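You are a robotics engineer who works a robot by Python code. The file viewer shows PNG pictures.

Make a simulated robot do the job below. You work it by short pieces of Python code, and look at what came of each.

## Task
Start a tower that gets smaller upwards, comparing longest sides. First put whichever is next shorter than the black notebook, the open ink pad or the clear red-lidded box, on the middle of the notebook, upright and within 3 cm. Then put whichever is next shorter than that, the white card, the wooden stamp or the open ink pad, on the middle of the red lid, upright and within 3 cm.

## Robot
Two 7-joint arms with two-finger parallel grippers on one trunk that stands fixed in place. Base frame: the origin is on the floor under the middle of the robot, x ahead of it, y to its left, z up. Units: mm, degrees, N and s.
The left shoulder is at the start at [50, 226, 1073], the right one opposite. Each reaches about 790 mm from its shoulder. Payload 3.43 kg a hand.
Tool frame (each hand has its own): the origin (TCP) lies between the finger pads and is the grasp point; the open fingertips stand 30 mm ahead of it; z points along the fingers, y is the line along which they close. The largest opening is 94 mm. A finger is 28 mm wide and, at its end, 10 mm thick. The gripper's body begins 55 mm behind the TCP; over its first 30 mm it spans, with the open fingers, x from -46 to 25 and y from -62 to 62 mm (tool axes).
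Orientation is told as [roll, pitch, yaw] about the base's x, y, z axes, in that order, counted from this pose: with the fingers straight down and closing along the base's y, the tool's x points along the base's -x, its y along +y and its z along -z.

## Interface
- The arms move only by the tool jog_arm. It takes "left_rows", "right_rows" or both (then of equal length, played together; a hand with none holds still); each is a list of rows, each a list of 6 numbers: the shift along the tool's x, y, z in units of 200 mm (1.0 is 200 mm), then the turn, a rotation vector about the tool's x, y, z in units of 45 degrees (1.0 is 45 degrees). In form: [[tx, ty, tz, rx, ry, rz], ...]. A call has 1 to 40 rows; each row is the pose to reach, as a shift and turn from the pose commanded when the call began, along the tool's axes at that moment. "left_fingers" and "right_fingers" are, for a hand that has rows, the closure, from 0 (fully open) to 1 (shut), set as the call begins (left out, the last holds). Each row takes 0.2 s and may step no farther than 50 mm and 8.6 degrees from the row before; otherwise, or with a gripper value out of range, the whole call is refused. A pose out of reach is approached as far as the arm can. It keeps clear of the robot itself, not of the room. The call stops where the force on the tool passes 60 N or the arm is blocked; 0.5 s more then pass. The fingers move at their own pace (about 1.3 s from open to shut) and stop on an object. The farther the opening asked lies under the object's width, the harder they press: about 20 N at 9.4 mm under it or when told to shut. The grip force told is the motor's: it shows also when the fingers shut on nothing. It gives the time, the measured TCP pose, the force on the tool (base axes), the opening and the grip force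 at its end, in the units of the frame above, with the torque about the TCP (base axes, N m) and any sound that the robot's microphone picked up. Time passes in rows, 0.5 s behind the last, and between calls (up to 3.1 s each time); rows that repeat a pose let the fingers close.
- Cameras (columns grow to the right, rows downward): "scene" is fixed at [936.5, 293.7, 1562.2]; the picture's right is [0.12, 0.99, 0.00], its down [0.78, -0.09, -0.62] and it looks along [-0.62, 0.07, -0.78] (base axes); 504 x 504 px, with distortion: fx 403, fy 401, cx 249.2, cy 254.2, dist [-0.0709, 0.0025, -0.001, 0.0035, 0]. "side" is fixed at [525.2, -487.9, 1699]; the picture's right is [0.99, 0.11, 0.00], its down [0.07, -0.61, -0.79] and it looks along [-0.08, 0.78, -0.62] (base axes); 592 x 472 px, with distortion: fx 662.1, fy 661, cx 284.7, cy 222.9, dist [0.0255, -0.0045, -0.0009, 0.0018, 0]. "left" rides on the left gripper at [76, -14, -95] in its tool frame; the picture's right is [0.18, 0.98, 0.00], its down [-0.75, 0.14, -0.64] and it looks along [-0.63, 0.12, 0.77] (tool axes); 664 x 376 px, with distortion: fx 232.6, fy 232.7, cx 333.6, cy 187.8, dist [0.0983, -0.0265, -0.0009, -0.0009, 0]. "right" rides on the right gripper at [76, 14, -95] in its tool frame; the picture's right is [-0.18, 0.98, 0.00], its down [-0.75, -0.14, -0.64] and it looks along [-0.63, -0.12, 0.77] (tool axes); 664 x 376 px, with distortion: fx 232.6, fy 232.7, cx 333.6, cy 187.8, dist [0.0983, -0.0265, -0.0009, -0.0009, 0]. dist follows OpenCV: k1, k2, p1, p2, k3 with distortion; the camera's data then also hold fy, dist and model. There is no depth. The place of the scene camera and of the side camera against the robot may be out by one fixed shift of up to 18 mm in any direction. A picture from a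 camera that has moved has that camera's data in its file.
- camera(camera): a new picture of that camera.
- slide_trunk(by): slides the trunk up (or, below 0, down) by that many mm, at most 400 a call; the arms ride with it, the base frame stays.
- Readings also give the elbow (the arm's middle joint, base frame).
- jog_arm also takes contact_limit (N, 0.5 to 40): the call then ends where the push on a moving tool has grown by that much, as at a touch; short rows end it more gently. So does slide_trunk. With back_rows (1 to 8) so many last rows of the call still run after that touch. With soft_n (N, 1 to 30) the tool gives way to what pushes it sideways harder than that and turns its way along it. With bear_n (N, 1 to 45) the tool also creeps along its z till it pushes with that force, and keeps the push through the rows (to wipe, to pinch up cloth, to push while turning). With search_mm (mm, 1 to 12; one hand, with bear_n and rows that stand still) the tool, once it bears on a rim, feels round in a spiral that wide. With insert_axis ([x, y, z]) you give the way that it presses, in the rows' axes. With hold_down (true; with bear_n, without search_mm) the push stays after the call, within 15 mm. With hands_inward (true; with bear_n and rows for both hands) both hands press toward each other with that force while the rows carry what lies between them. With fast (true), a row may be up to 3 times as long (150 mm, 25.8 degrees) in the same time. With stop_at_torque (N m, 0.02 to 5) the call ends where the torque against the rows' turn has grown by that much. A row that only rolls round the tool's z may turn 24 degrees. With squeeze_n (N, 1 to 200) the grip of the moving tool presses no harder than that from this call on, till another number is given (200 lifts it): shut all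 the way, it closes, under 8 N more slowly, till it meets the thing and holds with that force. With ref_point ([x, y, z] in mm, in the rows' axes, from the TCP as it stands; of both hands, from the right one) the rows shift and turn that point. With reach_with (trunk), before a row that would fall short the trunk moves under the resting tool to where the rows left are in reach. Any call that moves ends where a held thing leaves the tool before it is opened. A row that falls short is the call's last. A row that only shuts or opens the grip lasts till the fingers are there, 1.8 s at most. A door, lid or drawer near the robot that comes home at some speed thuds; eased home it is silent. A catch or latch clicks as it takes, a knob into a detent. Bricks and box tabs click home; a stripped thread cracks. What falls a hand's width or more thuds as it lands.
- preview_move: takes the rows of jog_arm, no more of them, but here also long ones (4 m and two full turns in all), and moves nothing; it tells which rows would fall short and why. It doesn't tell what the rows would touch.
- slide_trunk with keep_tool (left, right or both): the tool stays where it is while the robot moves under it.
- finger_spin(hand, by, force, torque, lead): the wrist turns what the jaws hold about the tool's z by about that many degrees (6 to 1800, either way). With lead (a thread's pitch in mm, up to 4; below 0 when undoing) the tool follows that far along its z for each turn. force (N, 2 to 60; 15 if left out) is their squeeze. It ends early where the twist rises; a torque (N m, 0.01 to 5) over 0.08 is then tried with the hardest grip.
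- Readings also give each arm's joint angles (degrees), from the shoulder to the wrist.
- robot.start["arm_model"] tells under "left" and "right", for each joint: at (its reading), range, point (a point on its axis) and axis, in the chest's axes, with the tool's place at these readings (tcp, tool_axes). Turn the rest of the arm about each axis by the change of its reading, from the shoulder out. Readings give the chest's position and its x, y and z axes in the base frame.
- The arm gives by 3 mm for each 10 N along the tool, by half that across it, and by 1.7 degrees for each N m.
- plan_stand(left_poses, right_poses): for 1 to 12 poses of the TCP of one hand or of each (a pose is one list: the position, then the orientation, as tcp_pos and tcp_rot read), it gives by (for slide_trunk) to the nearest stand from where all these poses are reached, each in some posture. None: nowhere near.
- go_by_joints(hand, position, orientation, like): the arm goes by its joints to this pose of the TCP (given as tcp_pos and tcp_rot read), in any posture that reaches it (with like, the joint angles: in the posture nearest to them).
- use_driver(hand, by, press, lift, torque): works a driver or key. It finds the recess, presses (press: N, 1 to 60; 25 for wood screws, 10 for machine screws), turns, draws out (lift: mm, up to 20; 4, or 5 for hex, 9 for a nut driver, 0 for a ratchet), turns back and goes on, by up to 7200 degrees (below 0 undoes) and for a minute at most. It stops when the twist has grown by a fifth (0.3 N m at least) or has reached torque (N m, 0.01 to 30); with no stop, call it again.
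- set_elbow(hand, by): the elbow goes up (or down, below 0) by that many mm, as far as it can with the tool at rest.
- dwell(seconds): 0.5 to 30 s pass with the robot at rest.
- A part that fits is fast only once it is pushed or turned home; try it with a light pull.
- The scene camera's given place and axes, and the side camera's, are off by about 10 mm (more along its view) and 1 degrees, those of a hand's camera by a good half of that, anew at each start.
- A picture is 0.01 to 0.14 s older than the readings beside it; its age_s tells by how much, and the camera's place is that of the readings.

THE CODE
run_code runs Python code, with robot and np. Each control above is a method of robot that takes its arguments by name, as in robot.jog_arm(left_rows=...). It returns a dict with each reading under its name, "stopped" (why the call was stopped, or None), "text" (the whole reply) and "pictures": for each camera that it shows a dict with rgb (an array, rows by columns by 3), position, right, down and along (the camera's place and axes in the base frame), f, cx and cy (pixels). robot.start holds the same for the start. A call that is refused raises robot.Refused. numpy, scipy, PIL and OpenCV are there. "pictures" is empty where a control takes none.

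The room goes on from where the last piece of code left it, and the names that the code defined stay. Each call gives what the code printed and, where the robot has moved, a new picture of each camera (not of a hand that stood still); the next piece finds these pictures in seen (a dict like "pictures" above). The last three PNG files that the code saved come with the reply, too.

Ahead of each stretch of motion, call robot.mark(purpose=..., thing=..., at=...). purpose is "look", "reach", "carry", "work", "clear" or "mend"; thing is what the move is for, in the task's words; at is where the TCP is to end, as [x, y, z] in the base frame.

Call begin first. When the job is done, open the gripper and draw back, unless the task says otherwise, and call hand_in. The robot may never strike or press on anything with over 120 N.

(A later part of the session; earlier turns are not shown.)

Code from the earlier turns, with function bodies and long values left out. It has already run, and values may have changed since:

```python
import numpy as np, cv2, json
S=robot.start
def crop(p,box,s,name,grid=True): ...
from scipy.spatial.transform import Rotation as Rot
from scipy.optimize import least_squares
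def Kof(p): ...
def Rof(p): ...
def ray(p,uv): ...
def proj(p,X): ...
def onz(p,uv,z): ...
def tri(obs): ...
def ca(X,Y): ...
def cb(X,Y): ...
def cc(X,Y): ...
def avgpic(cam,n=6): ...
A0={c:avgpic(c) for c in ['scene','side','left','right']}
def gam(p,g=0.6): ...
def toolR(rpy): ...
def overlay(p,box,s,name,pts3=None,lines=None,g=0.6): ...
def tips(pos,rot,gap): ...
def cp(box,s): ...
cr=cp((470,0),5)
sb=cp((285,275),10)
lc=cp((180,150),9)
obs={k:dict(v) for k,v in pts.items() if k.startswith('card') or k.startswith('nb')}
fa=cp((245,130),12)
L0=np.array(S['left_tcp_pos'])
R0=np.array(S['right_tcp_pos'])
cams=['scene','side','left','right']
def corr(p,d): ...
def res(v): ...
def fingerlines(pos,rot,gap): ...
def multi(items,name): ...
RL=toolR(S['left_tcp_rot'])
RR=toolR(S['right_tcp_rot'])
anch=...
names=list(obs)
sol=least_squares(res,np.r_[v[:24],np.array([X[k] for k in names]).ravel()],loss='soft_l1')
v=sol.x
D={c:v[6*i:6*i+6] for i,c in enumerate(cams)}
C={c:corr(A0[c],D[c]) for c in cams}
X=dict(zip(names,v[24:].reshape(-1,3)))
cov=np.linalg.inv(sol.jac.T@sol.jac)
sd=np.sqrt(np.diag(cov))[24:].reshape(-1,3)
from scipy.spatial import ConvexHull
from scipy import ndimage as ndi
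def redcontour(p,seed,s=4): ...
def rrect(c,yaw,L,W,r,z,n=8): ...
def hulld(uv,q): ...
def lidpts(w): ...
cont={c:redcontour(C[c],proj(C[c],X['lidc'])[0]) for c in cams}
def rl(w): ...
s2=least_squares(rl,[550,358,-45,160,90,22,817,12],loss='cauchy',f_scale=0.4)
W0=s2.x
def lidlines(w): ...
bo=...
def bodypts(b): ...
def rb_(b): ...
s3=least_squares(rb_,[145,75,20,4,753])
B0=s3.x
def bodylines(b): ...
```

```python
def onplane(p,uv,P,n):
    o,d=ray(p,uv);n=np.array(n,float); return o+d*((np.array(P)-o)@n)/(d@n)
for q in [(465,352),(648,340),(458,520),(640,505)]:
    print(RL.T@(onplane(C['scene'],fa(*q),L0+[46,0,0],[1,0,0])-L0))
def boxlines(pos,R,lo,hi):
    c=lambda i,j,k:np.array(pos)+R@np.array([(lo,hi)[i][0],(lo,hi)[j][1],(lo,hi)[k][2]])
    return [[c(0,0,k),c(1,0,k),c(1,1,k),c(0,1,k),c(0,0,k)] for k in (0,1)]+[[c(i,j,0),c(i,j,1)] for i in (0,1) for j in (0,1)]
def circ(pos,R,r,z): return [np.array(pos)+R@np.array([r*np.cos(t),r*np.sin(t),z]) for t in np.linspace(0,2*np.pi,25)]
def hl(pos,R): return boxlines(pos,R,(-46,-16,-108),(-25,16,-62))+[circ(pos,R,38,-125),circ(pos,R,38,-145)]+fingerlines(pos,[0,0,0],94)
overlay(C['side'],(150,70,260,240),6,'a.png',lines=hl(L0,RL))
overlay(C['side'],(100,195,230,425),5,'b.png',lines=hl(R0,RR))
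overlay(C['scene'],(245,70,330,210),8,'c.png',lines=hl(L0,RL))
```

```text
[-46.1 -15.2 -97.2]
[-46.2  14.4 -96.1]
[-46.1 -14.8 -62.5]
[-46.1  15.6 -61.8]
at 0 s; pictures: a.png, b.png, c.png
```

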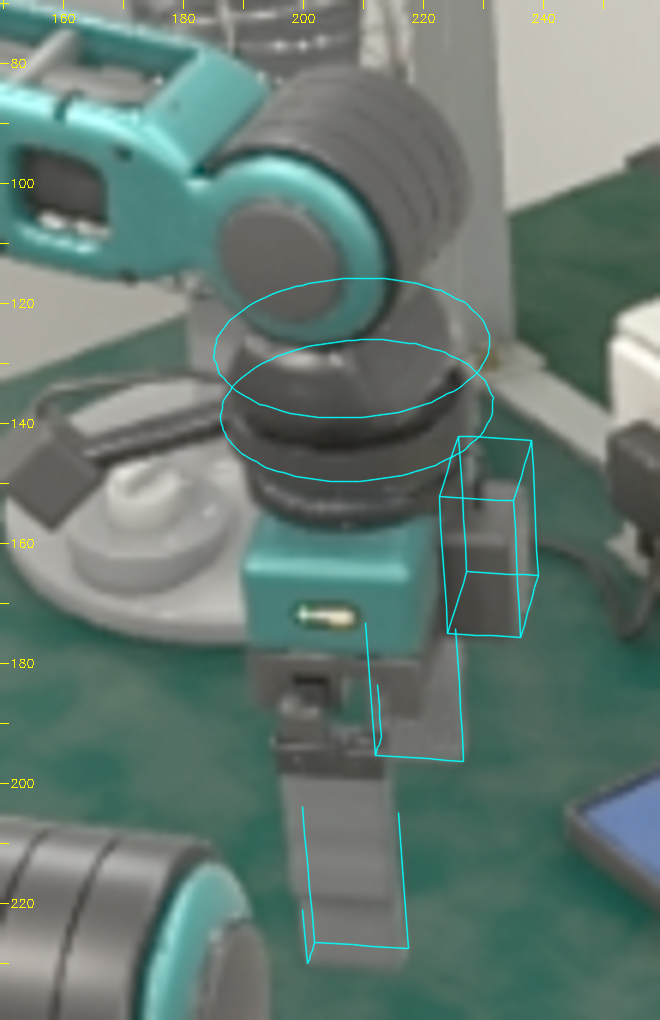

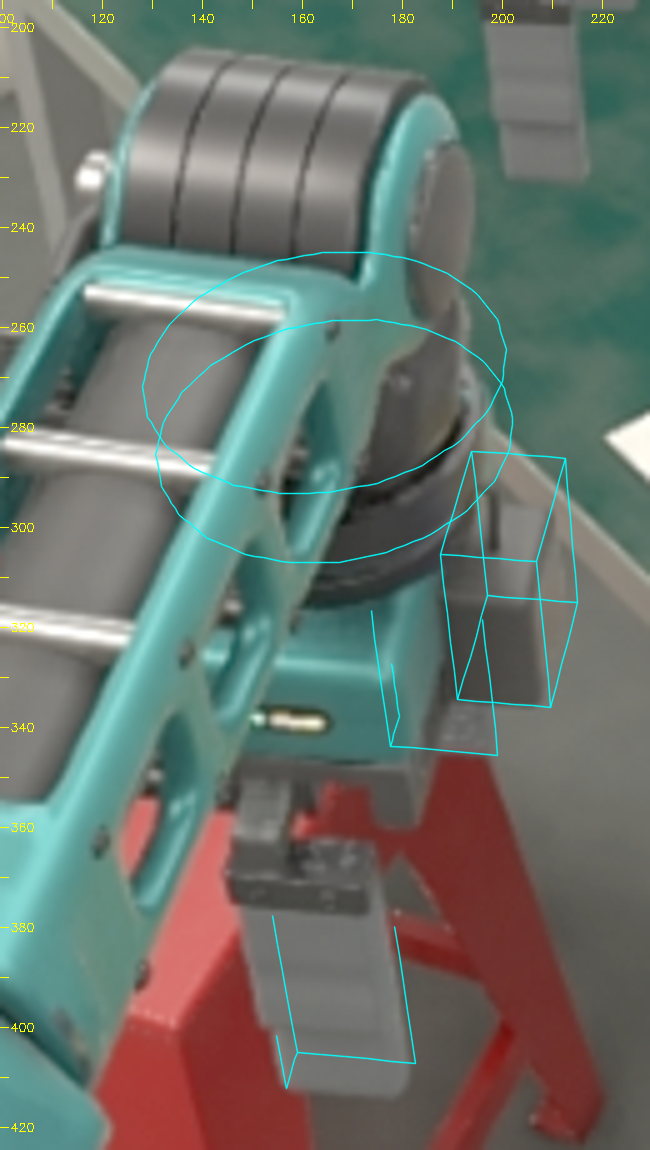

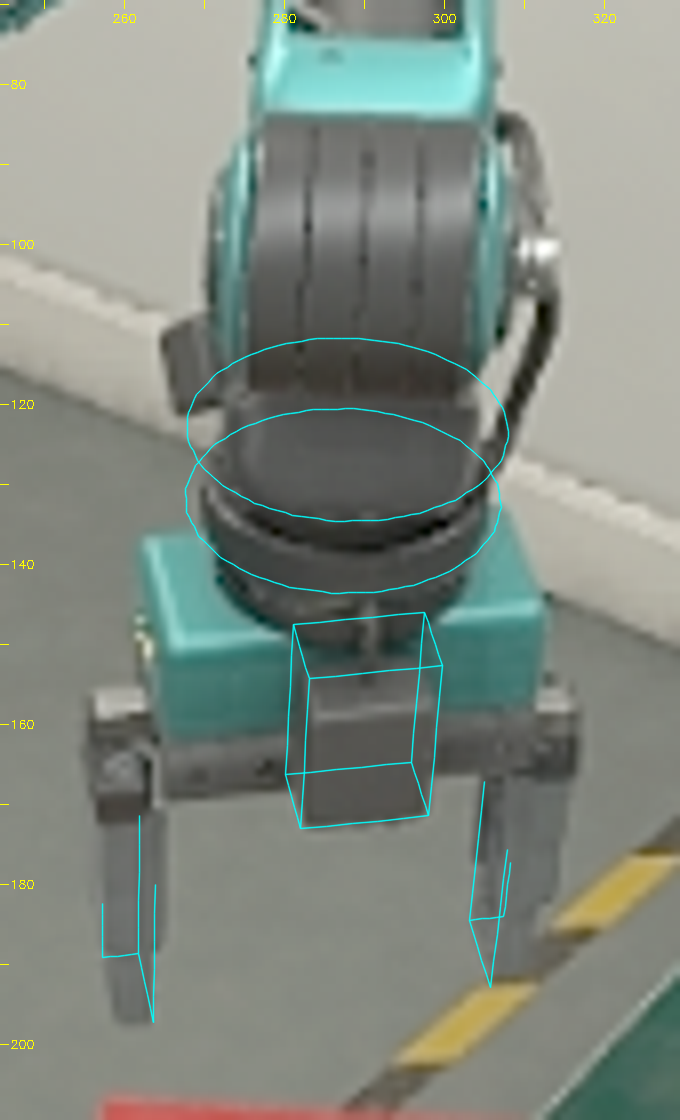

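```python
AM=S['arm_model']['left']; q0=np.array(AM['at']); RNG=np.array(AM['range'])
PT=np.array(AM['point']);AX=np.array(AM['axis']);AX/=np.linalg.norm(AX,axis=1)[:,None]
TA=np.array(AM['tool_axes']).T
CH=np.array(S['chest position'])
def fk(q,ch=CH):
    R=np.eye(3);t=np.zeros(3);P=[]
    for i in range(7):
        P.append(R@PT[i]+t)
        Ri=Rot.from_rotvec(AX[i]*np.radians(q[i]-q0[i])).as_matrix()
        t=R@(PT[i]-Ri@PT[i])+t; R=R@Ri
    return R@np.array(AM['tcp'])+t+ch,R@TA,np.array(P)+ch
def ik(p,R,qs,ch=CH,w=0.02):
    def f(q):
        a,B,_=fk(q,ch); return np.r_[a-p,Rot.from_matrix(B@R.T).as_rotvec()*200,w*(q-qs)]
    s=least_squares(f,np.clip(qs,RNG[:,0]+.1,RNG[:,1]-.1),bounds=(RNG[:,0],RNG[:,1]))
    return s.x,np.linalg.norm(f(s.x)[:6])
def sideR(psi,th):
    a,t=np.radians([psi,th]);z=np.array([np.cos(a)*np.cos(t),np.sin(a)*np.cos(t),-np.sin(t)])
    x=np.array([np.cos(a)*np.sin(t),np.sin(a)*np.sin(t),np.cos(t)]); return np.c_[x,np.cross(z,x),z]
def rpy(R): return Rot.from_matrix(R@np.diag([-1.,1,-1])).as_euler('xyz',degrees=True)
def dirv(psi): return np.array([np.cos(np.radians(psi)),np.sin(np.radians(psi)),0])
NB=np.mean([X[f'nb{i}'] for i in (1,2,3,4)],0);print('NB',NB)
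TH=19;OFF=58
G1=np.r_[W0[:2],779]-OFF*dirv(W0[2]);R1=sideR(W0[2],TH)
print(G1,rpy(R1))
rng=np.random.default_rng(0)
def sols(p,R,ch,n=25):
    out=[]
    for i in range(n):
        qs=np.r_[rng.uniform(-20,110),rng.uniform(20,120),rng.uniform(-90,40),rng.uniform(30,110),rng.uniform(-150,150),rng.uniform(-100,100),rng.uniform(-160,160)]
        q,e=ik(p,R,qs,ch)
        if e<1: out.append(np.r_[q,fk(q,ch)[2][3]])
    return np.array(sorted(out,key=lambda r:(r[5]>0,r[9])))
print(sols(G1,R1,CH))
for e in (2,10,20,30,40):
    q=q0.copy();q[3]=e;P=fk(q)[2];print(e,np.linalg.norm(P[5]-P[1]))
TR=(X['ip2']+X['ip4'])/2;print('tray',TR)
pose=lambda p,R:[float(x) for x in np.r_[p,rpy(R)]]
for name,p,R in [('grasp',G1,R1)]+[(f'place{ps}',np.r_[NB[:2],788]-OFF*dirv(ps),sideR(ps,TH)) for ps in (-45,-30,0,45)]+[(f'pad{y}',np.r_[TR[:2],784],toolR([0,0,y])) for y in (-45,135)]:
    print(name,robot.plan_stand(left_poses=[pose(p,R)])['text'])
```

```text
NB [495.7 598.3 760. ]
[494.9 396.7 779. ] [  0.   71.  135.3]
[[   7.8   32.5   20.1   77.2   94.7  -72.3  104.   102.   395.9  823.5]
 [   7.4   33.5   19.    77.2   96.   -71.2  103.9  100.   400.   825.9]
 [  43.8    0.4   76.5   77.2   26.8 -115.    80.9  262.5  248.1  855. ]
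 [   3.8   48.6    1.4   77.2  117.9  -56.1   98.8   82.3  455.2  872.4]
 [   6.2   60.   -15.3   77.2  138.2  -46.7   89.4   85.   487.3  917.5]
 [  19.6   70.3  -42.5   77.3  164.   -40.9   74.2  101.5  508.2  967.3]
 [  61.    74.8  -99.    77.3 -164.   -40.9   53.7  133.8  514.9 1020.6]
 [  63.4   74.7 -102.1   77.3 -162.5  -41.1   52.8  135.8  514.7 1023. ]
 [  36.5    2.8   66.8   77.2 -140.7  110.6  -91.9  235.2  259.9  832.5]
 [   5.7   38.2   13.7   77.3  -77.5   66.2  -76.9   91.9  418.5  838.4]
 [   4.1   54.    -5.7   77.3  -53.3   51.4  -84.9   81.9  471.4  892.7]
 [   7.8   62.4  -20.    77.3  -36.6   45.1  -93.4   87.5  493.   928.3]
 [  10.2   64.9  -25.6   77.3  -30.8   43.5  -96.7   90.9  498.4  939.9]
 [  10.5   65.2  -26.4   77.2  -30.    43.3  -97.2   91.4  499.   941.4]
 [  11.9   66.3  -29.2   77.3  -27.3   42.7  -98.8   93.1  501.2  946.6]
 [  12.9   67.   -31.2   77.3  -25.5   42.3  -99.9   94.4  502.5  950.1]
 [  18.    69.6  -39.9   77.3  -18.    41.1 -104.5   99.9  507.2  963.8]
 [  25.5   72.   -51.5   77.3   -9.7   40.3 -109.8  107.   511.   978.5]
 [  26.4   72.3  -52.9   77.3   -8.7   40.2 -110.4  107.8  511.4  980. ]
 [  32.3   73.4  -61.    77.3   -3.7   40.  -113.6  112.5  513.   988.6]
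 [  44.    74.6  -76.9   77.3    5.    40.  -119.2  121.3  514.6 1002.9]
 [  52.2   74.9  -87.4   77.3   10.3   40.3 -122.6  127.2  515.  1011.5]]
2 598.4723691663971
10 599.0746698789874
20 595.7253330753024
30 587.8434126560422
40 575.4889458557558
tray [367.  725.6 764. ]
grasp by: -100.0
place-45 by: None
place-30 by: -100.0
place0 by: 0.0
place45 by: 0.0
pad-45 by: None
pad135 by: None
at 0 s; pictures: scene, side
```

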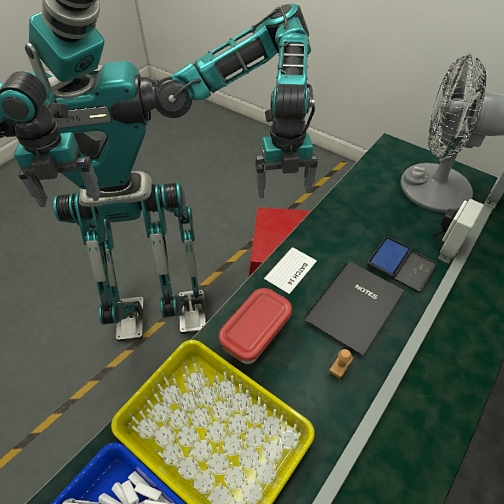

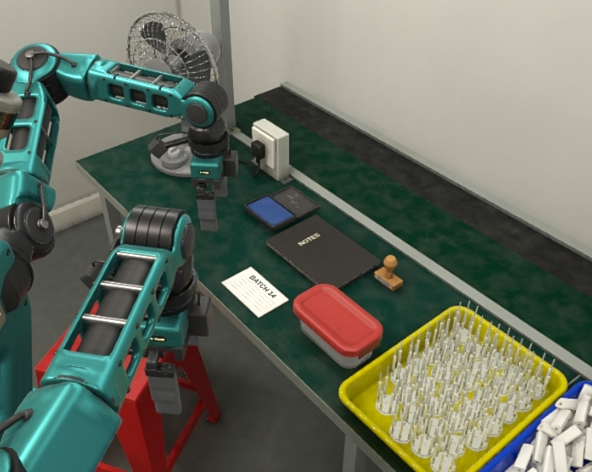

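```python
U=dirv(-45);V=dirv(45)
def padR(yaw,lean_u=0,lean_v=0):
    # lean_u: wrist goes toward +U ; lean_v: wrist goes toward -V
    return Rot.from_rotvec(V*np.radians(lean_u)).as_matrix()@Rot.from_rotvec(U*np.radians(lean_v)).as_matrix()@toolR([0,0,yaw])
sh=np.array([49,226.8,971.])
for du in (0,20):
  for lu in (0,10,20,30):
    for lv in (0,4,8):
        R=padR(-45,lu,lv);p=np.r_[TR[:2],784]+du*U
        w=p-190*R[:,2]
        print(du,lu,lv,round(np.linalg.norm(w-sh),1),robot.plan_stand(left_poses=[pose(p,R)])['text'],robot.plan_stand(left_poses=[pose(p,padR(135,lu,lv))])['text'])
```

```text
0 0 0 591.6 by: None by: None
0 0 4 578.6 by: None by: None
0 0 8 565.8 by: -100.0 by: -100.0
0 10 0 585.3 by: None by: None
0 10 4 572.3 by: None by: None
0 10 8 559.3 by: -100.0 by: -100.0
0 20 0 581.1 by: None by: None
0 20 4 567.9 by: -100.0 by: -100.0
0 20 8 554.9 by: -100.0 by: -100.0
0 30 0 579.0 by: None by: None
0 30 4 565.8 by: -100.0 by: -100.0
0 30 8 552.7 by: -100.0 by: -100.0
20 0 0 587.6 by: None by: None
20 0 4 574.5 by: None by: None
20 0 8 561.6 by: -100.0 by: -100.0
20 10 0 582.4 by: None by: None
20 10 4 569.3 by: None by: None
20 10 8 556.2 by: -100.0 by: -100.0
20 20 0 579.2 by: None by: None
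20 20 4 566.0 by: -100.0 by: -100.0
20 20 8 552.9 by: -100.0 by: -100.0
20 30 0 578.2 by: None by: None
20 30 4 564.9 by: -100.0 by: -100.0
20 30 8 551.8 by: -100.0 by: -100.0
at 0 s; pictures: scene, side
```

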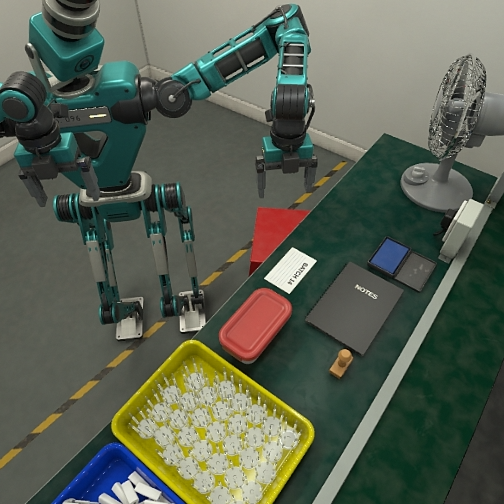

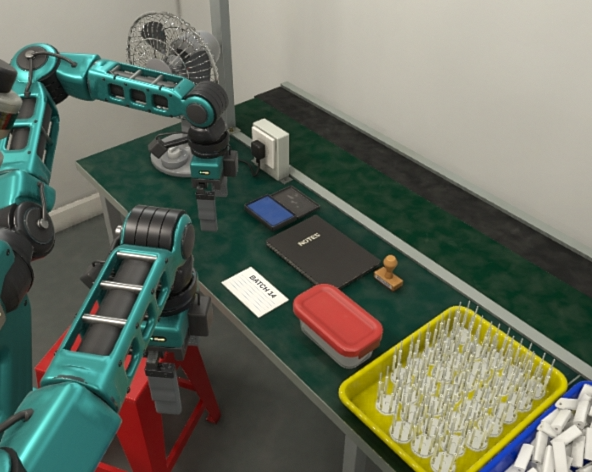

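```python
ST=dict(S)
def cur():
    return np.array(CMD[0]),np.array(CMD[1])
CMD=[L0.copy(),toolR([0,0,0])]
def rows_of(poses,base=None):
    p0,Rb=base or cur()
    return [[float(x) for x in np.r_[Rb.T@(p-p0)/200,np.degrees(Rot.from_matrix(Rb.T@R).as_rotvec())/45]] for p,R in poses]
sh0=np.array([49,226.8,1071.1])
d=dirv(57.6)
ps=[(sh0+d*r+[0,0,-190],toolR([0,0,0])) for r in (500,550,560,570,575,580,585,590,595,600)]
r=robot.preview_move(left_rows=rows_of(ps));print(r['text'])
```

```text
every row is in reach
at 0 s; pictures: scene, side
```

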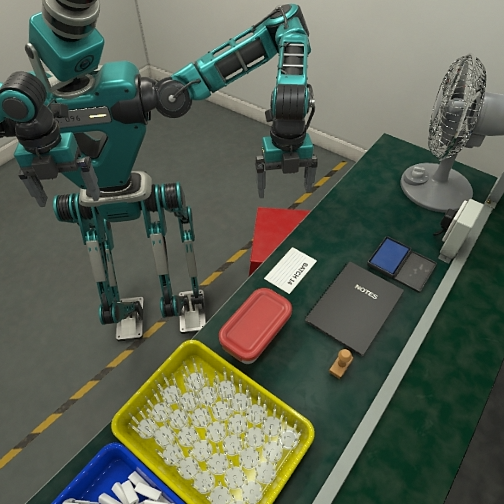

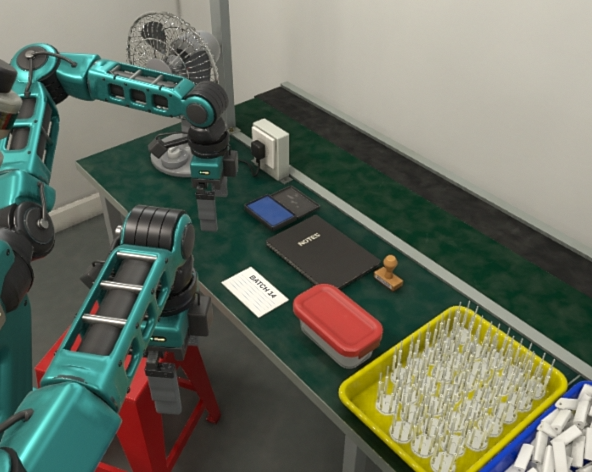

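```python
ps=[(sh0+d*r+[0,0,-190],toolR([0,0,0])) for r in (500,590,600,605,610,620,640)]
print(robot.preview_move(left_rows=rows_of(ps))['text'])
# branch A (j6<0) posture along the whole job, trunk -100
CH2=CH+[0,0,-100]
def ikE(p,R,qs,ch,ez=None):
    def f(q):
        a,B,P=fk(q,ch); return np.r_[a-p,Rot.from_matrix(B@R.T).as_rotvec()*200,0.02*(q-qs),0 if ez is None else 0.05*(P[3][2]-ez)]
    s=least_squares(f,np.clip(qs,RNG[:,0]+.1,RNG[:,1]-.1),bounds=(RNG[:,0],RNG[:,1]))
    return s.x,np.linalg.norm(f(s.x)[:6])
for ch in (CH,CH2):
  for qs0 in ([6,60,-15,77,138,-47,89],[10,65,-26,77,-30,43,-97]):
    print('trunk',ch[2],qs0)
    for ez in (880,930,980,1030):
        qs=np.array(qs0,float)
        for name,p,R in [('grasp',G1,R1)]+[(f'place{ps}',np.r_[NB[:2],788]-OFF*dirv(ps),sideR(ps,TH)) for ps in (-30,0,45)]:
            qs,e=ikE(p,R,qs,ch,ez); print('  ',ez,name,qs,round(e,1),fk(qs,ch)[2][3])
```

```text
left hand would fall short: row 4, 5, 6, 7 (row 4: the arm is stretched; short by 6.0 mm and 0.0 degrees; no clear posture reaches the last pose from here; it does with the tool turned by [21.0, -21.0, 0.0] degrees about the base axes; with reach_with the robot looks for a place from which the rows are in reach)
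trunk 1071.1 [6, 60, -15, 77, 138, -47, 89]
   880 grasp [  3.8  51.4  -2.1  77.2 122.4 -53.6  97. ] 0.0 [ 81.7 463.8 882.7]
   880 place-30 [ 25.5  50.6  32.2  28.8  92.8 -85.4  82.5] 0.3 [143.8 468.4 911.8]
   880 place0 [-18.7  47.1  28.9  81.1 105.2 -30.3 119.5] 0.0 [  1.4 456.  876.3]
   880 place45 [ -9.8  51.   -0.9 101.3 160.8  55.4  80.5] 0.0 [ 36.2 462.8 879.1]
   930 grasp [  7.9  62.5 -20.2  77.2 143.7 -45.   86.4] 0.0 [ 87.6 493.3 928.9]
   930 place-30 [ 21.6  60.1  -4.2  28.5 133.  -76.3  78.5] 0.1 [123.9 489.4 936.4]
   930 place0 [-27.8  59.1  20.3  81.1 136.1 -18.5 102.8] 0.0 [ -4.6 491.  929.5]
   930 place45 [ -7.1  62.8 -13.3 101.4 163.   59.2  94.3] 0.0 [ 50.6 495.1 927. ]
   980 grasp [ 19.6  70.3 -42.5  77.3 164.  -40.9  74.2] 0.0 [101.5 508.2 967.4]
   980 place-30 [ 27.6  66.8 -38.8  28.5 164.  -72.4  71.9] 0.1 [123.5 501.1 962. ]
   980 place0 [-32.4  65.5  16.3  81.1 164.  -15.   81.9] 0.1 [  0.3 505.5 958.6]
   980 place45 [ -3.5  67.7 -21.  101.3 164.   60.7 100.4] 0.5 [ 60.1 505.3 948.4]
   1030 grasp [ 19.6  70.3 -42.6  77.3 164.  -40.8  74.3] 0.2 [101.5 508.3 967.6]
   1030 place-30 [ 27.5  66.8 -38.8  28.6 164.  -72.3  71.9] 0.2 [123.3 501.3 962.1]
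   1030 place0 [-32.5  65.5  16.3  81.1 164.  -15.   82. ] 0.3 [  0.4 505.7 959. ]
   1030 place45 [ -2.1  69.  -23.7 101.3 164.   61.  102.3] 1.3 [ 63.  507.7 954.4]
trunk 1071.1 [10, 65, -26, 77, -30, 43, -97]
   880 grasp [  3.9  51.9  -2.8  77.3 -56.8  53.2 -83.3] 0.0 [ 81.7 465.2 884.5]
   880 place-30 [ 25.5  50.7  31.9  28.7 -86.9  85.4 -97.5] 0.3 [143.7 468.5 912. ]
   880 place0 [-18.7  47.1  28.9  81.1 -74.8  30.3 -60.4] 0.0 [  1.4 456.  876.3]
   880 place45 [  54.7  -19.7   93.6  101.3 -164.    40.6  -79.7] 0.6 [287.  142.9 900.6]
   930 grasp [  8.3  63.  -21.2  77.3 -35.3  44.7 -94.1] 0.0 [ 88.3 494.3 931.1]
   930 place-30 [  21.7   60.1   -4.6   28.5  -46.7   76.2 -101.6] 0.1 [124.  489.5 936.7]
   930 place0 [-27.8  59.1  20.3  81.1 -43.9  18.5 -77.2] 0.0 [ -4.6 491.1 929.6]
   930 place45 [ -7.1  62.8 -13.3 101.4 -17.  -59.2 -85.7] 0.0 [ 50.6 495.1 927. ]
   980 grasp [  22.8   71.3  -47.4   77.3  -12.4   40.5 -108. ] 0.0 [104.6 509.9 973.7]
   980 place-30 [  34.1   68.9  -57.9   28.5   -1.9   71.9 -111.6] 0.1 [127.8 504.3 973.6]
   980 place0 [  29.5   90.4  -76.2   81.    72.8   29.2 -160.4] 0.2 [  61.6  530.8 1058.5]
   980 place45 [  84.2   72.5 -147.    81.4  132.9   53.6 -172. ] 113.4 [ 148.6  513.3 1044. ]
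   1030 grasp [  48.4   74.9  -82.6   77.3    7.9   40.1 -121.1] 0.0 [ 124.5  514.9 1007.7]
   1030 place-30 [  59.2   69.4 -117.6   28.7   36.8   74.5 -120.8] 0.3 [ 150.3  505.  1000. ]
   1030 place0 [  68.2   90.5 -114.6   81.1   72.3   28.9 -160.2] 0.1 [  60.4  530.8 1057.6]
   1030 place45 [  84.2   72.5 -147.    81.4  132.8   53.6 -172. ] 113.4 [ 148.5  513.3 1044.1]
trunk 971.0999999999999 [6, 60, -15, 77, 138, -47, 89]
   880 grasp [  4.1  72.9 -10.9  89.1 142.  -43.  101.1] 0.0 [ 75.3 516.2 880. ]
   880 place-30 [  4.7  72.2   4.   49.5 142.3 -69.1  92. ] 0.0 [ 76.3 516.5 881.4]
   880 place0 [-44.7  65.3  41.9  92.2 115.  -20.  134.5] 0.1 [-21.1 508.5 879.2]
   880 place45 [ 21.7  -1.6  41.8 111.9 164.   55.1  -3.7] 11.1 [175.1 231.7 694. ]
   930 grasp [ 20.   81.2 -35.8  89.2 160.5 -38.5  88.7] 0.0 [ 84.  525.3 922.3]
   930 place-30 [  9.3  80.5 -19.1  49.6 164.  -65.2  83.7] 0.0 [ 76.8 525.4 918.3]
   930 place0 [-64.4  72.2  50.6  92.2 148.1 -12.2 110.1] 0.1 [-15.9 520.9 926. ]
   930 place45 [ 24.7  -4.5  44.9 111.9 164.   54.4  -8.8] 11.4 [189.  216.8 700.9]
   980 grasp [ 27.2  82.5 -44.6  89.2 164.  -38.   86.3] 0.2 [ 86.3 526.2 929.8]
   980 place-30 [  9.3  80.5 -19.1  49.6 164.  -65.1  83.7] 0.2 [ 76.8 525.4 918.5]
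   980 place0 [-66.   72.6  51.5  92.2 151.3 -11.9 107.4] 0.1 [-15.2 521.5 929. ]
   980 place45 [ 28.5  -7.8  48.7 111.8 164.   53.5 -14.7] 11.9 [205.3 200.5 711.1]
   1030 grasp [ 27.5  82.5 -44.9  89.2 164.  -38.   86.4] 0.4 [ 86.3 526.2 930.2]
   1030 place-30 [  9.3  80.6 -19.1  49.6 164.  -65.1  83.7] 0.3 [ 76.7 525.5 918.6]
   1030 place0 [-66.   72.7  51.5  92.2 151.4 -11.9 107.3] 0.1 [-15.1 521.5 929. ]
   1030 place45 [ 32.7 -10.9  52.8 111.8 164.   52.7 -20.8] 12.6 [222.1 185.2 724. ]
trunk 971.0999999999999 [10, 65, -26, 77, -30, 43, -97]
   880 grasp [  4.4  73.3 -11.6  89.2 -37.3  42.8 -79.3] 0.0 [ 75.6 516.7 881.9]
   880 place-30 [  4.7  72.2   4.   49.6 -37.7  69.  -88. ] 0.0 [ 76.4 516.6 881.6]
   880 place0 [-44.7  65.3  42.   92.3 -65.   20.  -45.4] 0.1 [-21.1 508.5 879.2]
   880 place45 [-66.   91.8  41.6 112.5   2.2 -65.6 -72.9] 0.2 [ 75.8 530.1 966.8]
   930 grasp [ 22.2  81.7 -38.5  89.2 -18.3  38.4 -92.1] 0.0 [ 84.8 525.6 924.8]
   930 place-30 [ 18.2  83.  -34.1  49.5  -8.5  64.5 -99.5] 0.0 [ 79.7 527.  930.6]
   930 place0 [ 102.7  105.2 -121.5   92.3   -6.2   10.7  -91.7] 0.0 [-10.2 524.5 947. ]
   930 place45 [  88.2   88.7 -112.   112.5    2.1  -65.7  -73.9] 0.0 [ 74.3 530.1 962.8]
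   980 grasp [ 53.1  84.3 -73.9  89.2  -7.9  37.3 -99.4] 0.1 [ 91.9 527.2 945.9]
   980 place-30 [  71.1   85.5  -99.1   49.6    6.5   64.4 -105.8] 0.1 [ 89.1 528.2 954.1]
   980 place0 [  78.6  102.7 -104.3   92.3   31.4   12.1 -123.9] 0.0 [  1.2 527.5 975.7]
   980 place45 [  84.9   88.7 -108.7  112.5    2.1  -65.7  -74. ] 0.0 [ 74.1 530.1 962.5]
   1030 grasp [ 117.7   80.7 -147.    89.1   12.3   37.7 -113.9] 0.1 [109.8 524.9 984. ]
   1030 place-30 [ 109.2   82.9 -147.    49.5   18.6   65.5 -110.9] 0.0 [100.3 526.9 971.2]
   1030 place0 [  47.2  102.4  -80.2   92.3   57.1   17.1 -143.8] 0.1 [  17.5  527.8 1004.9]
   1030 place45 [ 72.3  88.8 -95.9 112.5   2.  -65.7 -74.3] 0.1 [ 73.5 530.2 961.2]
at 0 s; pictures: scene, side
```

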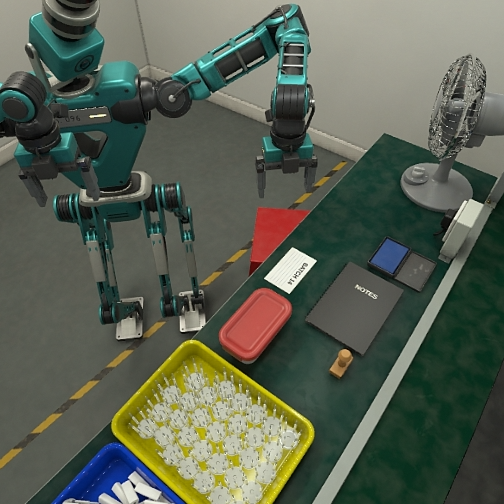

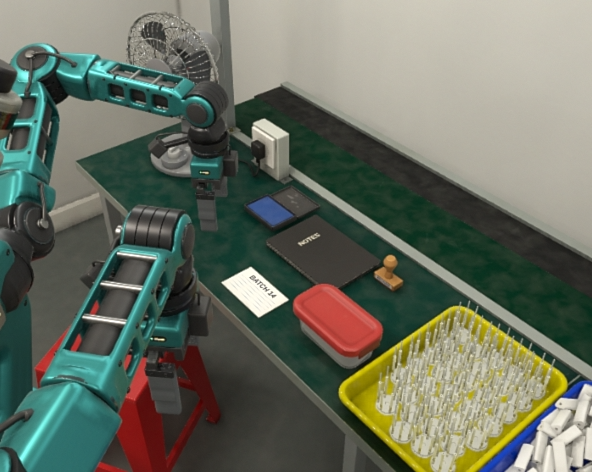

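```python
from scipy.spatial.transform import Slerp
def resample(dense,vmax=40.,wmax=7.5,ramp=2.5):
    # dense: list of (p,R); returns rows with eased speed
    P=np.array([a for a,_ in dense]);Rs=Rot.from_matrix([b for _,b in dense])
    dl=np.linalg.norm(np.diff(P,axis=0),axis=1)/vmax
    dr=np.degrees((Rs[:-1].inv()*Rs[1:]).magnitude())/wmax
    s=np.r_[0,np.cumsum(np.maximum(np.maximum(dl,dr),1e-9))];Ttot=s[-1]
    n=int(np.ceil(Ttot+ramp))
    tt=np.linspace(0,n,2001);vv=np.clip(np.minimum(tt,n-tt)/min(ramp,n/2),0,1)
    ss=np.r_[0,np.cumsum((vv[1:]+vv[:-1])/2)];ss*=Ttot/ss[-1]
    sk=np.clip(np.interp(np.arange(1,n+1),tt,ss),0,Ttot)
    sl=Slerp(s,Rs)
    return [(np.array([np.interp(x,s,P[:,i]) for i in range(3)]),sl(x).as_matrix()) for x in sk]
def bez(Ps,t):
    Ps=[np.array(p,float) for p in Ps]
    while len(Ps)>1: Ps=[(1-t)*a+t*b for a,b in zip(Ps[:-1],Ps[1:])]
    return Ps[0]
def track(poses,qs,ch,show=True):
    out=[]
    for p,R in poses:
        qs,e=ik(p,R,qs,ch);P=fk(qs,ch)[2];out.append(qs)
        if show: print(p,rpy(R),qs,round(e,1),'elb',P[3],'wr',P[5])
    return out
PRE=G1-95*R1[:,2]
qp,e=ikE(PRE,R1,np.array([6,60,-15,77,138,-47,89.]),CH,920);print(PRE,qp,e)
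dense=[]
for t in np.linspace(0,1,101):
    _,R,_=fk(q0+(qp-q0)*t)
    dense.append((bez([L0,L0+[40,25,-20],PRE-70*R1[:,2],PRE],t),R))
dense[0]=cur();dense[-1]=(PRE,R1)
path1=resample(dense)
_=track(path1,q0,CH)
print(len(path1),robot.preview_move(left_rows=rows_of(path1+[(G1,R1)]))['text'])
```

```text
[431.1 459.9 809.9] [-15.   59.5  13.8  80.1 133.9 -59.6  92. ] 0.009228351632623026
[303.3 453.6 991.1] [-0.9 -0.4  1.1] [ 25.7 115.8 -21.7 114.1 114.4 -85.6  13.8] 0.0 elb [  11.1  503.5 1192.4] wr [ 301.8  456.4 1181. ]
[308.  456.6 987.8] [-3.8 -1.2  4.1] [ 26.7 115.  -23.5 112.2 116.  -84.4  14.5] 0.0 elb [  11.   505.5 1187.7] wr [ 303.2  468.9 1177.3]
[315.3 461.1 980.9] [-8.6 -1.6  9.1] [ 27.8 113.7 -26.4 109.2 118.6 -82.4  15.8] 0.0 elb [  11.7  508.6 1180.3] wr [ 305.5  488.2 1168.7]
[322.7 465.5 972. ] [-13.5  -1.2  14.4] [ 28.5 112.3 -29.4 106.1 121.5 -80.3  17.2] 0.0 elb [  13.7  511.7 1172.5] wr [ 307.9  507.5 1156.7]
[329.8 469.6 961.9] [-18.2   0.1  19.6] [ 29.  110.7 -32.2 103.1 124.6 -78.4  18.6] 0.0 elb [  16.5  514.8 1164.6] wr [ 310.2  525.7 1142.3]
[336.7 473.2 950.9] [-22.7   2.3  24.8] [ 29.1 109.1 -34.9 100.1 127.9 -76.6  20.1] 0.0 elb [  20.2  517.7 1156.5] wr [ 312.3  542.5 1126.1]
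[343.4 476.3 939.5] [-26.7   5.1  29.7] [ 29.1 107.4 -37.3  97.1 131.3 -74.9  21.7] 0.0 elb [  24.4  520.4 1148. ] wr [ 314.   557.9 1108.6]
[349.9 479.  927.8] [-30.3   8.5  34.5] [ 28.8 105.6 -39.6  94.2 134.8 -73.5  23.3] 0.0 elb [  29.1  522.9 1139.2] wr [ 315.5  571.7 1090. ]
[356.3 481.2 916. ] [-33.5  12.4  39. ] [ 28.5 103.7 -41.6  91.4 138.3 -72.2  25.1] 0.0 elb [  34.   525.1 1130.2] wr [ 316.6  583.9 1070.8]
[362.5 482.8 904.3] [-36.2  16.7  43.5] [ 28.  101.8 -43.4  88.7 142.  -71.1  27. ] 0.0 elb [  39.   527.  1120.9] wr [ 317.3  594.5 1051.2]
[368.6 484.  892.8] [-38.4  21.3  47.8] [ 27.4  99.9 -45.1  86.1 145.7 -70.   29.1] 0.0 elb [  44.   528.6 1111.5] wr [ 317.6  603.3 1031.6]
[374.7 484.6 881.8] [-40.1  26.2  52.1] [ 26.7  98.  -46.5  83.8 149.4 -69.   31.4] 0.0 elb [  48.7  529.7 1102.2] wr [ 317.5  610.3 1012.2]
[380.7 484.6 871.1] [-41.3  31.3  56.5] [ 26.   96.2 -47.9  81.6 153.1 -68.   33.8] 0.0 elb [  53.2  530.5 1093.1] wr [317.  615.6 993.2]
[386.6 484.1 861. ] [-41.9  36.5  61. ] [ 25.3  94.4 -49.   79.8 156.8 -66.8  36.4] 0.0 elb [  57.3  530.9 1084.3] wr [316.2 619.1 974.8]
[392.4 483.1 851.6] [-41.9  41.7  65.9] [ 24.5  92.8 -50.1  78.3 160.6 -65.6  39.1] 0.0 elb [  60.9  531.  1076.1] wr [315.1 620.8 957.2]
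[398.2 481.4 842.9] [-41.1  47.   71.3] [ 32.5  91.2 -59.6  77.2 164.  -64.2  42.3] 0.1 elb [  63.4  530.9 1067.4] wr [313.8 620.8 940.6]
[404.  479.2 834.9] [-39.2  52.2  77.4] [-26.6  87.6   0.7  76.4 164.  -63.1  47.7] 0.3 elb [  61.3  530.4 1051.1] wr [312.4 619.1 924.9]
[409.7 476.3 827.8] [-36.   57.3  84.8] [-19.9  83.9  -3.9  76.3 162.5 -61.6  54.1] 0.0 elb [  56.4  528.8 1032.9] wr [310.3 615.3 910.9]
[415.4 472.8 821.7] [-30.8  62.   94. ] [-17.8  81.8  -5.8  76.6 163.5 -59.3  59.1] 0.0 elb [  54.2  527.3 1022.1] wr [308.4 609.9 898.2]
[421.1 468.7 816.5] [-22.8  66.2 105.8] [-17.7  79.7  -5.3  77.4 164.  -56.6  64.4] 0.0 elb [  50.8  525.4 1011.3] wr [306.6 602.9 887. ]
[426.5 464.2 812.5] [-11.9  69.3 120.3] [-18.4  77.5  -3.9  78.7 164.  -53.6  69.8] 0.0 elb [  46.8  523.2 1001.2] wr [304.8 594.5 878.1]
[429.9 461.  810.5] [ -3.2  70.7 131.3] [-19.   76.3  -2.9  79.7 164.  -51.5  73.2] 0.0 elb [ 44.1 521.7 995.5] wr [303.8 588.5 873.2]
[431.1 459.9 809.9] [  0.   71.  135.3] [-19.2  75.9  -2.6  80.1 164.  -50.7  74.4] 0.0 elb [ 43.2 521.2 993.7] wr [303.4 586.4 871.8]
23 left hand would fall short: row 17, 18, 19, 20, 21, 22, 23, 24 (row 17: joint 5 at its end (1 is at the shoulder); short by 10.0 mm and 7.0 degrees; another posture of the arm reaches the last pose; with reach_with the robot looks for a place from which the rows are in reach)
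at 0 s; pictures: scene, side
```

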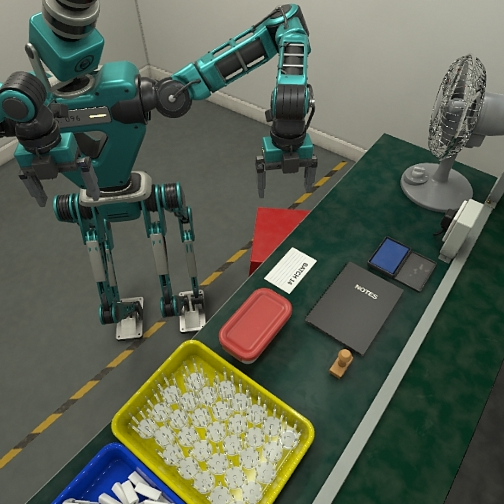

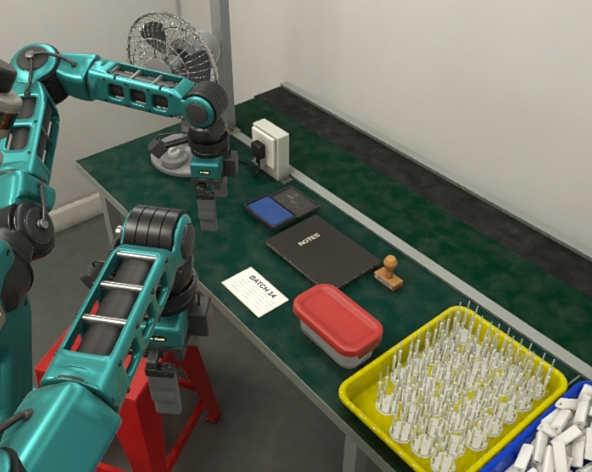

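```python
HP=np.array([[x,y,30] for x in (-14,14) for y in (-57,57)]+[[-46,y,z] for y in (-15,15) for z in (-62,-97)]+[[x,y,-55] for x in (-25,25) for y in (-62,62)]+[[90,-14,-95]])
PRE=G1-100*R1[:,2]
for ez in (900,920):
    qp,e=ikE(PRE,R1,np.array([6,60,-15,77,138,-47,89.]),CH,ez);print(PRE,qp,e)
    for t in np.linspace(0,1,11):
        p,R,P=fk(q0+(qp-q0)*t); H=p+HP@R.T
        print(round(t,1),p,'low',round(H[:,2].min(),1),'tip u to lid end',round(((H[:4]-np.r_[W0[:2],0])@U).max()+84.3,1),'elb',P[3],'wr',P[5])
    PSI=-20;R2=sideR(PSI,TH);G2=np.r_[NB[:2],788]-OFF*dirv(PSI)
    seq=[(PRE+(G1-PRE)*t,R1) for t in np.linspace(0,1,6)]+[(bez([G1,G1+[0,0,70],G2+[0,0,70],G2],t),sideR(W0[2]+(PSI-W0[2])*t,TH)) for t in np.linspace(0,1,12)]
    _=track(seq,qp,CH)
print('stool',tri([(C['scene'],(250.5,261)),(C['side'],(37,372))]))
```

```text
[427.7 463.2 811.6] [-13.3  55.   18.7  80.  126.6 -64.   95.6] 0.009309078051703858
0.0 [300.8 453.4 990.6] low 960.5 tip u to lid end -100.8 elb [  10.3  502.7 1194. ] wr [ 300.5  453.2 1180.6]
0.1 [329.5 438.  978.1] low 940.8 tip u to lid end -62.8 elb [  30.   514.3 1169.7] wr [ 319.7  460.5 1166.5]
0.2 [355.1 423.8 965.8] low 921.6 tip u to lid end -29.5 elb [  46.3  522.8 1142.4] wr [ 336.1  469.9 1149.2]
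0.3 [377.6 412.1 953.8] low 903.4 tip u to lid end -2.3 elb [  58.9  528.3 1112.9] wr [ 349.4  481.6 1128.4]
0.4 [397.2 404.1 941.4] low 885.2 tip u to lid end 17.8 elb [  67.3  530.6 1081.6] wr [ 359.1  495.3 1103.7]
0.5 [413.6 400.9 928. ] low 868.4 tip u to lid end 29.7 elb [  71.4  529.7 1049.5] wr [ 364.4  510.9 1074.9]
0.6 [426.7 403.  912.5] low 852.7 tip u to lid end 36.7 elb [  71.1  525.7 1017.3] wr [ 364.8  527.7 1041.8]
0.7 [435.7 410.7 894. ] low 837.8 tip u to lid end 33.9 elb [ 66.4 518.6 985.7] wr [ 359.3  544.9 1004.6]
0.8 [439.7 423.8 871.4] low 822.9 tip u to lid end 20.9 elb [ 57.5 508.4 955.5] wr [347.2 561.8 963.6]
0.9 [437.6 441.7 844.1] low 807.0 tip u to lid end -2.4 elb [ 44.7 495.3 927.5] wr [327.7 577.1 919.6]
1.0 [427.7 463.2 811.6] low 788.2 tip u to lid end -35.1 elb [ 28.4 479.3 902.2] wr [300.1 589.7 873.4]
[427.7 463.2 811.6] [  0.   71.  135.3] [-13.3  55.   18.7  80.  126.6 -63.9  95.6] 0.0 elb [ 28.4 479.3 902.2] wr [300.1 589.7 873.4]
[441.1 449.9 805. ] [  0.   71.  135.3] [ -9.9  54.1  14.9  80.  125.2 -62.   96.3] 0.0 elb [ 38.  476.1 896.6] wr [313.5 576.4 866.9]
[454.6 436.6 798.5] [  0.   71.  135.3] [ -6.5  53.1  11.2  79.7 123.5 -60.2  96.9] 0.0 elb [ 48.3 472.1 890.7] wr [327.  563.1 860.4]
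[468.  423.3 792. ] [  0.   71.  135.3] [ -3.   51.8   7.7  79.2 121.8 -58.6  97.6] 0.0 elb [ 59.1 467.4 884.7] wr [340.4 549.8 853.8]
[481.4 410.  785.5] [  0.   71.  135.3] [  0.5  50.4   4.4  78.3 119.9 -57.2  98.2] 0.0 elb [ 70.5 461.8 878.7] wr [353.8 536.5 847.3]
[494.9 396.7 779. ] [  0.   71.  135.3] [  3.8  48.7   1.3  77.2 118.  -56.   98.7] 0.0 elb [ 82.2 455.5 872.8] wr [367.3 523.2 840.8]
[494.9 396.7 779. ] [  0.   71.  135.3] [  3.8  48.7   1.3  77.2 118.  -56.   98.7] 0.0 elb [ 82.2 455.5 872.8] wr [367.3 523.2 840.8]
[493.6 401.9 796.6] [ -0.   71.  137.5] [  1.4  50.7   3.2  81.1 117.9 -53.1 102.6] 0.0 elb [ 73.6 462.7 880.1] wr [361.2 523.2 858.4]
[490.2 416.  811. ] [  0.   71.  139.8] [ -1.1  52.6   6.   83.  118.4 -51.8 104.9] 0.0 elb [ 65.5 469.5 888. ] wr [353.1 532.1 872.8]
[485.1 437.1 822.3] [  0.  71. 142.] [ -3.5  54.2   9.4  83.1 119.4 -51.8 105.9] 0.0 elb [ 58.1 475.3 895.3] wr [343.5 547.7 884.1]
[478.7 463.2 830.3] [ -0.   71.  144.3] [ -5.6  55.4  13.1  81.6 120.6 -52.8 105.7] 0.0 elb [ 52.  479.6 901.4] wr [332.9 568.2 892.1]
[471.7 492.4 835. ] [  0.   71.  146.5] [ -7.   56.3  16.4  78.7 121.9 -54.5 104.7] 0.0 elb [ 48.1 482.8 906.2] wr [321.9 591.5 896.8]
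[464.4 522.5 836.2] [  0.   71.  148.8] [ -7.5  56.9  18.9  74.6 123.  -56.5 103. ] 0.0 elb [ 46.9 485.  909.7] wr [310.8 615.7 898. ]
[457.3 551.6 833.9] [ -0.  71. 151.] [ -7.   57.4  20.5  69.8 123.9 -58.6 100.9] 0.0 elb [ 48.4 486.5 912.1] wr [300.2 638.7 895.7]
[451.  577.7 828. ] [  0.   71.  153.3] [ -5.7  57.6  21.1  64.5 124.5 -60.3  98.5] 0.0 elb [ 52.  487.1 913.2] wr [290.5 658.6 889.8]
[445.9 598.8 818.5] [ -0.   71.  155.5] [ -3.9  57.4  20.9  59.6 124.7 -61.3  96. ] 0.0 elb [ 56.7 486.5 912.3] wr [282.4 673.3 880.3]
[442.4 613.  805.1] [  0.   71.  157.8] [ -2.4  56.5  20.6  55.7 124.5 -61.3  93.8] 0.0 elb [ 60.9 484.2 908.8] wr [276.1 681.  867. ]
[441.2 618.1 788. ] [  0.  71. 160.] [ -1.8  54.9  20.3  53.8 124.2 -59.7  92.1] 0.0 elb [ 62.4 479.4 901.6] wr [272.4 679.6 849.8]
[427.7 463.2 811.6] [-15.8  59.4  15.2  80.  133.7 -60.3  92.1] 0.009502872923587948
0.0 [300.8 453.4 990.6] low 960.5 tip u to lid end -100.8 elb [  10.3  502.7 1194. ] wr [ 300.5  453.2 1180.6]
0.1 [328.2 437.4 976.9] low 939.4 tip u to lid end -63.4 elb [  29.6  513.5 1171.7] wr [ 319.5  461.2 1165.2]
0.2 [352.7 422.7 963.6] low 919.2 tip u to lid end -30.5 elb [  45.6  521.8 1146.5] wr [ 335.9  471.1 1146.6]
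0.3 [374.4 410.5 950.7] low 899.7 tip u to lid end -3.4 elb [  57.8  527.4 1119.1] wr [ 349.1  482.8 1124.5]
0.4 [393.5 401.9 937.6] low 881.1 tip u to lid end 16.7 elb [  66.   530.2 1090. ] wr [ 358.6  496.4 1098.8]
0.5 [409.8 398.2 923.8] low 864.2 tip u to lid end 29.0 elb [  70.   530.4 1060. ] wr [ 363.9  511.4 1069.2]
0.6 [423.  399.9 908.3] low 848.8 tip u to lid end 36.2 elb [  69.6  527.8 1029.8] wr [ 364.2  527.7 1036. ]
0.7 [432.6 407.5 890.1] low 834.6 tip u to lid end 34.0 elb [  64.8  522.5 1000.1] wr [358.7 544.4 999.2]
0.8 [437.4 421.  868.4] low 820.6 tip u to lid end 21.4 elb [ 55.9 514.5 971.7] wr [346.6 560.9 959.3]
0.9 [436.3 439.9 842.3] low 805.7 tip u to lid end -1.9 elb [ 43.  504.  945.2] wr [327.3 576.3 917.1]
1.0 [427.7 463.2 811.6] low 788.2 tip u to lid end -35.1 elb [ 26.6 490.9 921.2] wr [300.1 589.7 873.4]
[427.7 463.2 811.6] [  0.   71.  135.3] [-15.8  59.4  15.2  80.  133.7 -60.3  92.1] 0.0 elb [ 26.6 490.9 921.2] wr [300.1 589.7 873.4]
[441.1 449.9 805. ] [  0.   71.  135.3] [-11.7  58.5  10.9  80.  132.2 -58.4  92.9] 0.0 elb [ 36.6 487.9 915. ] wr [313.5 576.4 866.9]
[454.6 436.6 798.5] [  0.   71.  135.3] [ -7.7  57.4   6.8  79.7 130.4 -56.6  93.8] 0.0 elb [ 47.1 484.1 908.2] wr [327.  563.1 860.4]
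[468.  423.3 792. ] [  0.   71.  135.3] [ -3.6  56.    3.   79.2 128.5 -55.1  94.6] 0.0 elb [ 58.2 479.3 901.2] wr [340.4 549.8 853.8]
[481.4 410.  785.5] [  0.   71.  135.3] [  0.2  54.4  -0.5  78.3 126.5 -53.7  95.4] 0.0 elb [ 69.7 473.8 894.2] wr [353.8 536.5 847.3]
[494.9 396.7 779. ] [  0.   71.  135.3] [  3.9  52.6  -3.8  77.2 124.4 -52.6  96.2] 0.0 elb [ 81.7 467.4 887.3] wr [367.3 523.2 840.8]
[494.9 396.7 779. ] [  0.   71.  135.3] [  3.9  52.6  -3.8  77.2 124.4 -52.6  96.2] 0.0 elb [ 81.7 467.4 887.3] wr [367.3 523.2 840.8]
[493.6 401.9 796.6] [ -0.   71.  137.5] [  1.3  54.9  -1.7  81.1 124.6 -49.4  99.7] 0.0 elb [ 72.9 475.1 896.4] wr [361.2 523.2 858.4]
[490.2 416.  811. ] [  0.   71.  139.8] [ -1.5  57.1   1.2  83.  125.5 -47.9 101.7] 0.0 elb [ 64.5 482.  905.8] wr [353.1 532.1 872.8]
[485.1 437.1 822.3] [  0.  71. 142.] [ -4.5  58.8   5.   83.1 126.8 -47.8 102.5] 0.0 elb [ 56.6 487.6 914. ] wr [343.5 547.7 884.1]
[478.7 463.2 830.3] [ -0.   71.  144.3] [ -7.2  60.    9.   81.6 128.2 -48.9 102.3] 0.0 elb [ 49.8 491.4 920.4] wr [332.9 568.2 892.1]
[471.7 492.4 835. ] [  0.   71.  146.5] [ -9.1  60.7  12.6  78.7 129.4 -50.7 101.3] 0.0 elb [ 45.3 493.8 924.7] wr [321.9 591.5 896.8]
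[464.4 522.5 836.2] [  0.   71.  148.8] [ -9.9  61.   15.3  74.6 130.5 -53.   99.8] 0.0 elb [ 43.4 495.2 927.4] wr [310.8 615.7 898. ]
[457.3 551.6 833.9] [ -0.  71. 151.] [ -9.5  61.2  16.7  69.8 131.4 -55.3  97.9] 0.0 elb [ 44.5 495.9 928.6] wr [300.2 638.7 895.7]
[451.  577.7 828. ] [  0.   71.  153.3] [ -8.1  61.1  17.1  64.5 131.9 -57.2  95.7] 0.0 elb [ 48.  495.7 928.2] wr [290.5 658.6 889.8]
[445.9 598.8 818.5] [ -0.   71.  155.5] [ -6.1  60.6  16.6  59.6 132.  -58.5  93.5] 0.0 elb [ 52.7 494.4 925.8] wr [282.4 673.3 880.3]
[442.4 613.  805.1] [  0.   71.  157.8] [ -4.3  59.6  16.   55.7 131.8 -58.7  91.5] 0.0 elb [ 57.  491.6 920.9] wr [276.1 681.  867. ]
[441.2 618.1 788. ] [  0.  71. 160.] [ -3.5  57.8  15.6  53.8 131.4 -57.2  89.8] 0.0 elb [ 58.6 486.8 912.9] wr [272.4 679.6 849.8]
stool (array([-78. , 432.1, 377.3]), [102.7, 102.7])
at 0 s; pictures: none, as the robot has not moved
```

```python
def handpts(gap=94):
    o=[]
    for sy in (-1,1):
        for z in np.linspace(-55,30,8):
            for x in (-15,0,15):
                for t in (0,10 if z>10 else 15): o.append([x,sy*(gap/2+t),z])
    o+=[[-46,y,z] for y in (-15,15) for z in (-62,-97)]+[[x,y,-55] for x in (-25,25) for y in np.linspace(-62,62,7)]+[[x,y,z] for x in (70,95) for y in (-28,0) for z in (-112,-85)]
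    return np.array(o,float)
HP=handpts()
def dlid(H,c=W0[:2],yaw=W0[2],zt=818):
    a=dirv(yaw);b=dirv(yaw+90);Q=H-np.r_[c[:2],0]
    du=np.maximum(np.abs(Q@a)-86,0);dv=np.maximum(np.abs(Q@b)-48.5,0);dz=np.maximum(H[:,2]-zt,0)
    return np.sqrt(du**2+dv**2+dz**2).min()
for back in (100,130,150,170):
    PRE=G1-back*R1[:,2]
    qp,e=ikE(PRE,R1,np.array([6,60,-15,77,138,-47,89.]),CH,915)
    ds=[];lo=[]
    for t in np.linspace(0,1,41):
        p,R,P=fk(q0+(qp-q0)*t); H=p+HP@R.T; ds.append(dlid(H));lo.append(H[:,2].min())
    print(back,PRE,qp,'min lid dist',round(min(ds),1),'low',round(min(lo),1),fk(qp)[2][3])
```

```text
100 [427.7 463.2 811.6] [-15.2  58.3  16.   80.  131.9 -61.2  93.1] min lid dist 15.8 low 787.6 [ 26.8 488.2 916.5]
130 [407.6 483.2 821.3] [-19.3  57.3  23.5  79.6 130.8 -66.   93.6] min lid dist 37.4 low 797.4 [ 14.2 486.8 916.4]
150 [394.1 496.5 827.8] [-21.4  56.6  28.1  78.9 130.1 -69.4  93.8] min lid dist 51.1 low 803.9 [  7.1 485.7 916.3]
170 [380.7 509.8 834.3] [-23.1  56.   32.3  78.  129.4 -72.8  94. ] min lid dist 64.5 low 810.4 [  1.2 484.6 916.3]
at 0 s; pictures: none, as the robot has not moved
```

```python
PRE=G1-150*R1[:,2]
qp,e=ikE(PRE,R1,np.array([6,60,-15,77,138,-47,89.]),CH,915)
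robot.mark(purpose='reach',thing='the clear red-lidded box',at=[float(x) for x in G1])
r=robot.go_by_joints(hand='left',position=[float(x) for x in PRE],orientation=[float(x) for x in rpy(R1)],like=[float(x) for x in qp])
print(r['text']); ST=r
CMD=[PRE.copy(),R1.copy()]
```

```text
time: 2.6
left_tcp_pos: [394.2, 497.4, 827.7]
left_tcp_rot: [-0.3, 71.0, 134.8]
left_contact_force: [-1.0, -0.1, 0.3]
left_moment: [0.0, 0.01, 0.03]
left_finger_gap: 94.2
left_gripper_force: 0.0
left_joint angles: [-20.7, 55.6, 28.8, 78.6, 128.6, -70.4, 94.1]
left_elbow: [9.6, 481.7, 911.3]
right_tcp_pos: [346.2, 16.5, 1076.6]
right_tcp_rot: [0.0, 0.0, 0.0]
right_contact_force: [0.5, 0.5, 0.0]
right_moment: [0.01, -0.02, 0.01]
right_finger_gap: 93.8
right_gripper_force: 0.0
right_joint angles: [122.0, 13.0, -89.0, 96.6, -58.0, 94.2, -94.9]
right_elbow: [303.8, -274.8, 1234.5]
trunk travel left (down, up): [-100.0, 167.0]
chest position: [-1.0, 1.2, 1071.4]
chest axes: [[1.0, 0.0001, 0.0], [-0.0001, 1.0, 0.0], [0.0, 0.0, 1.0]]
at 3 s; pictures: scene, left, side
```

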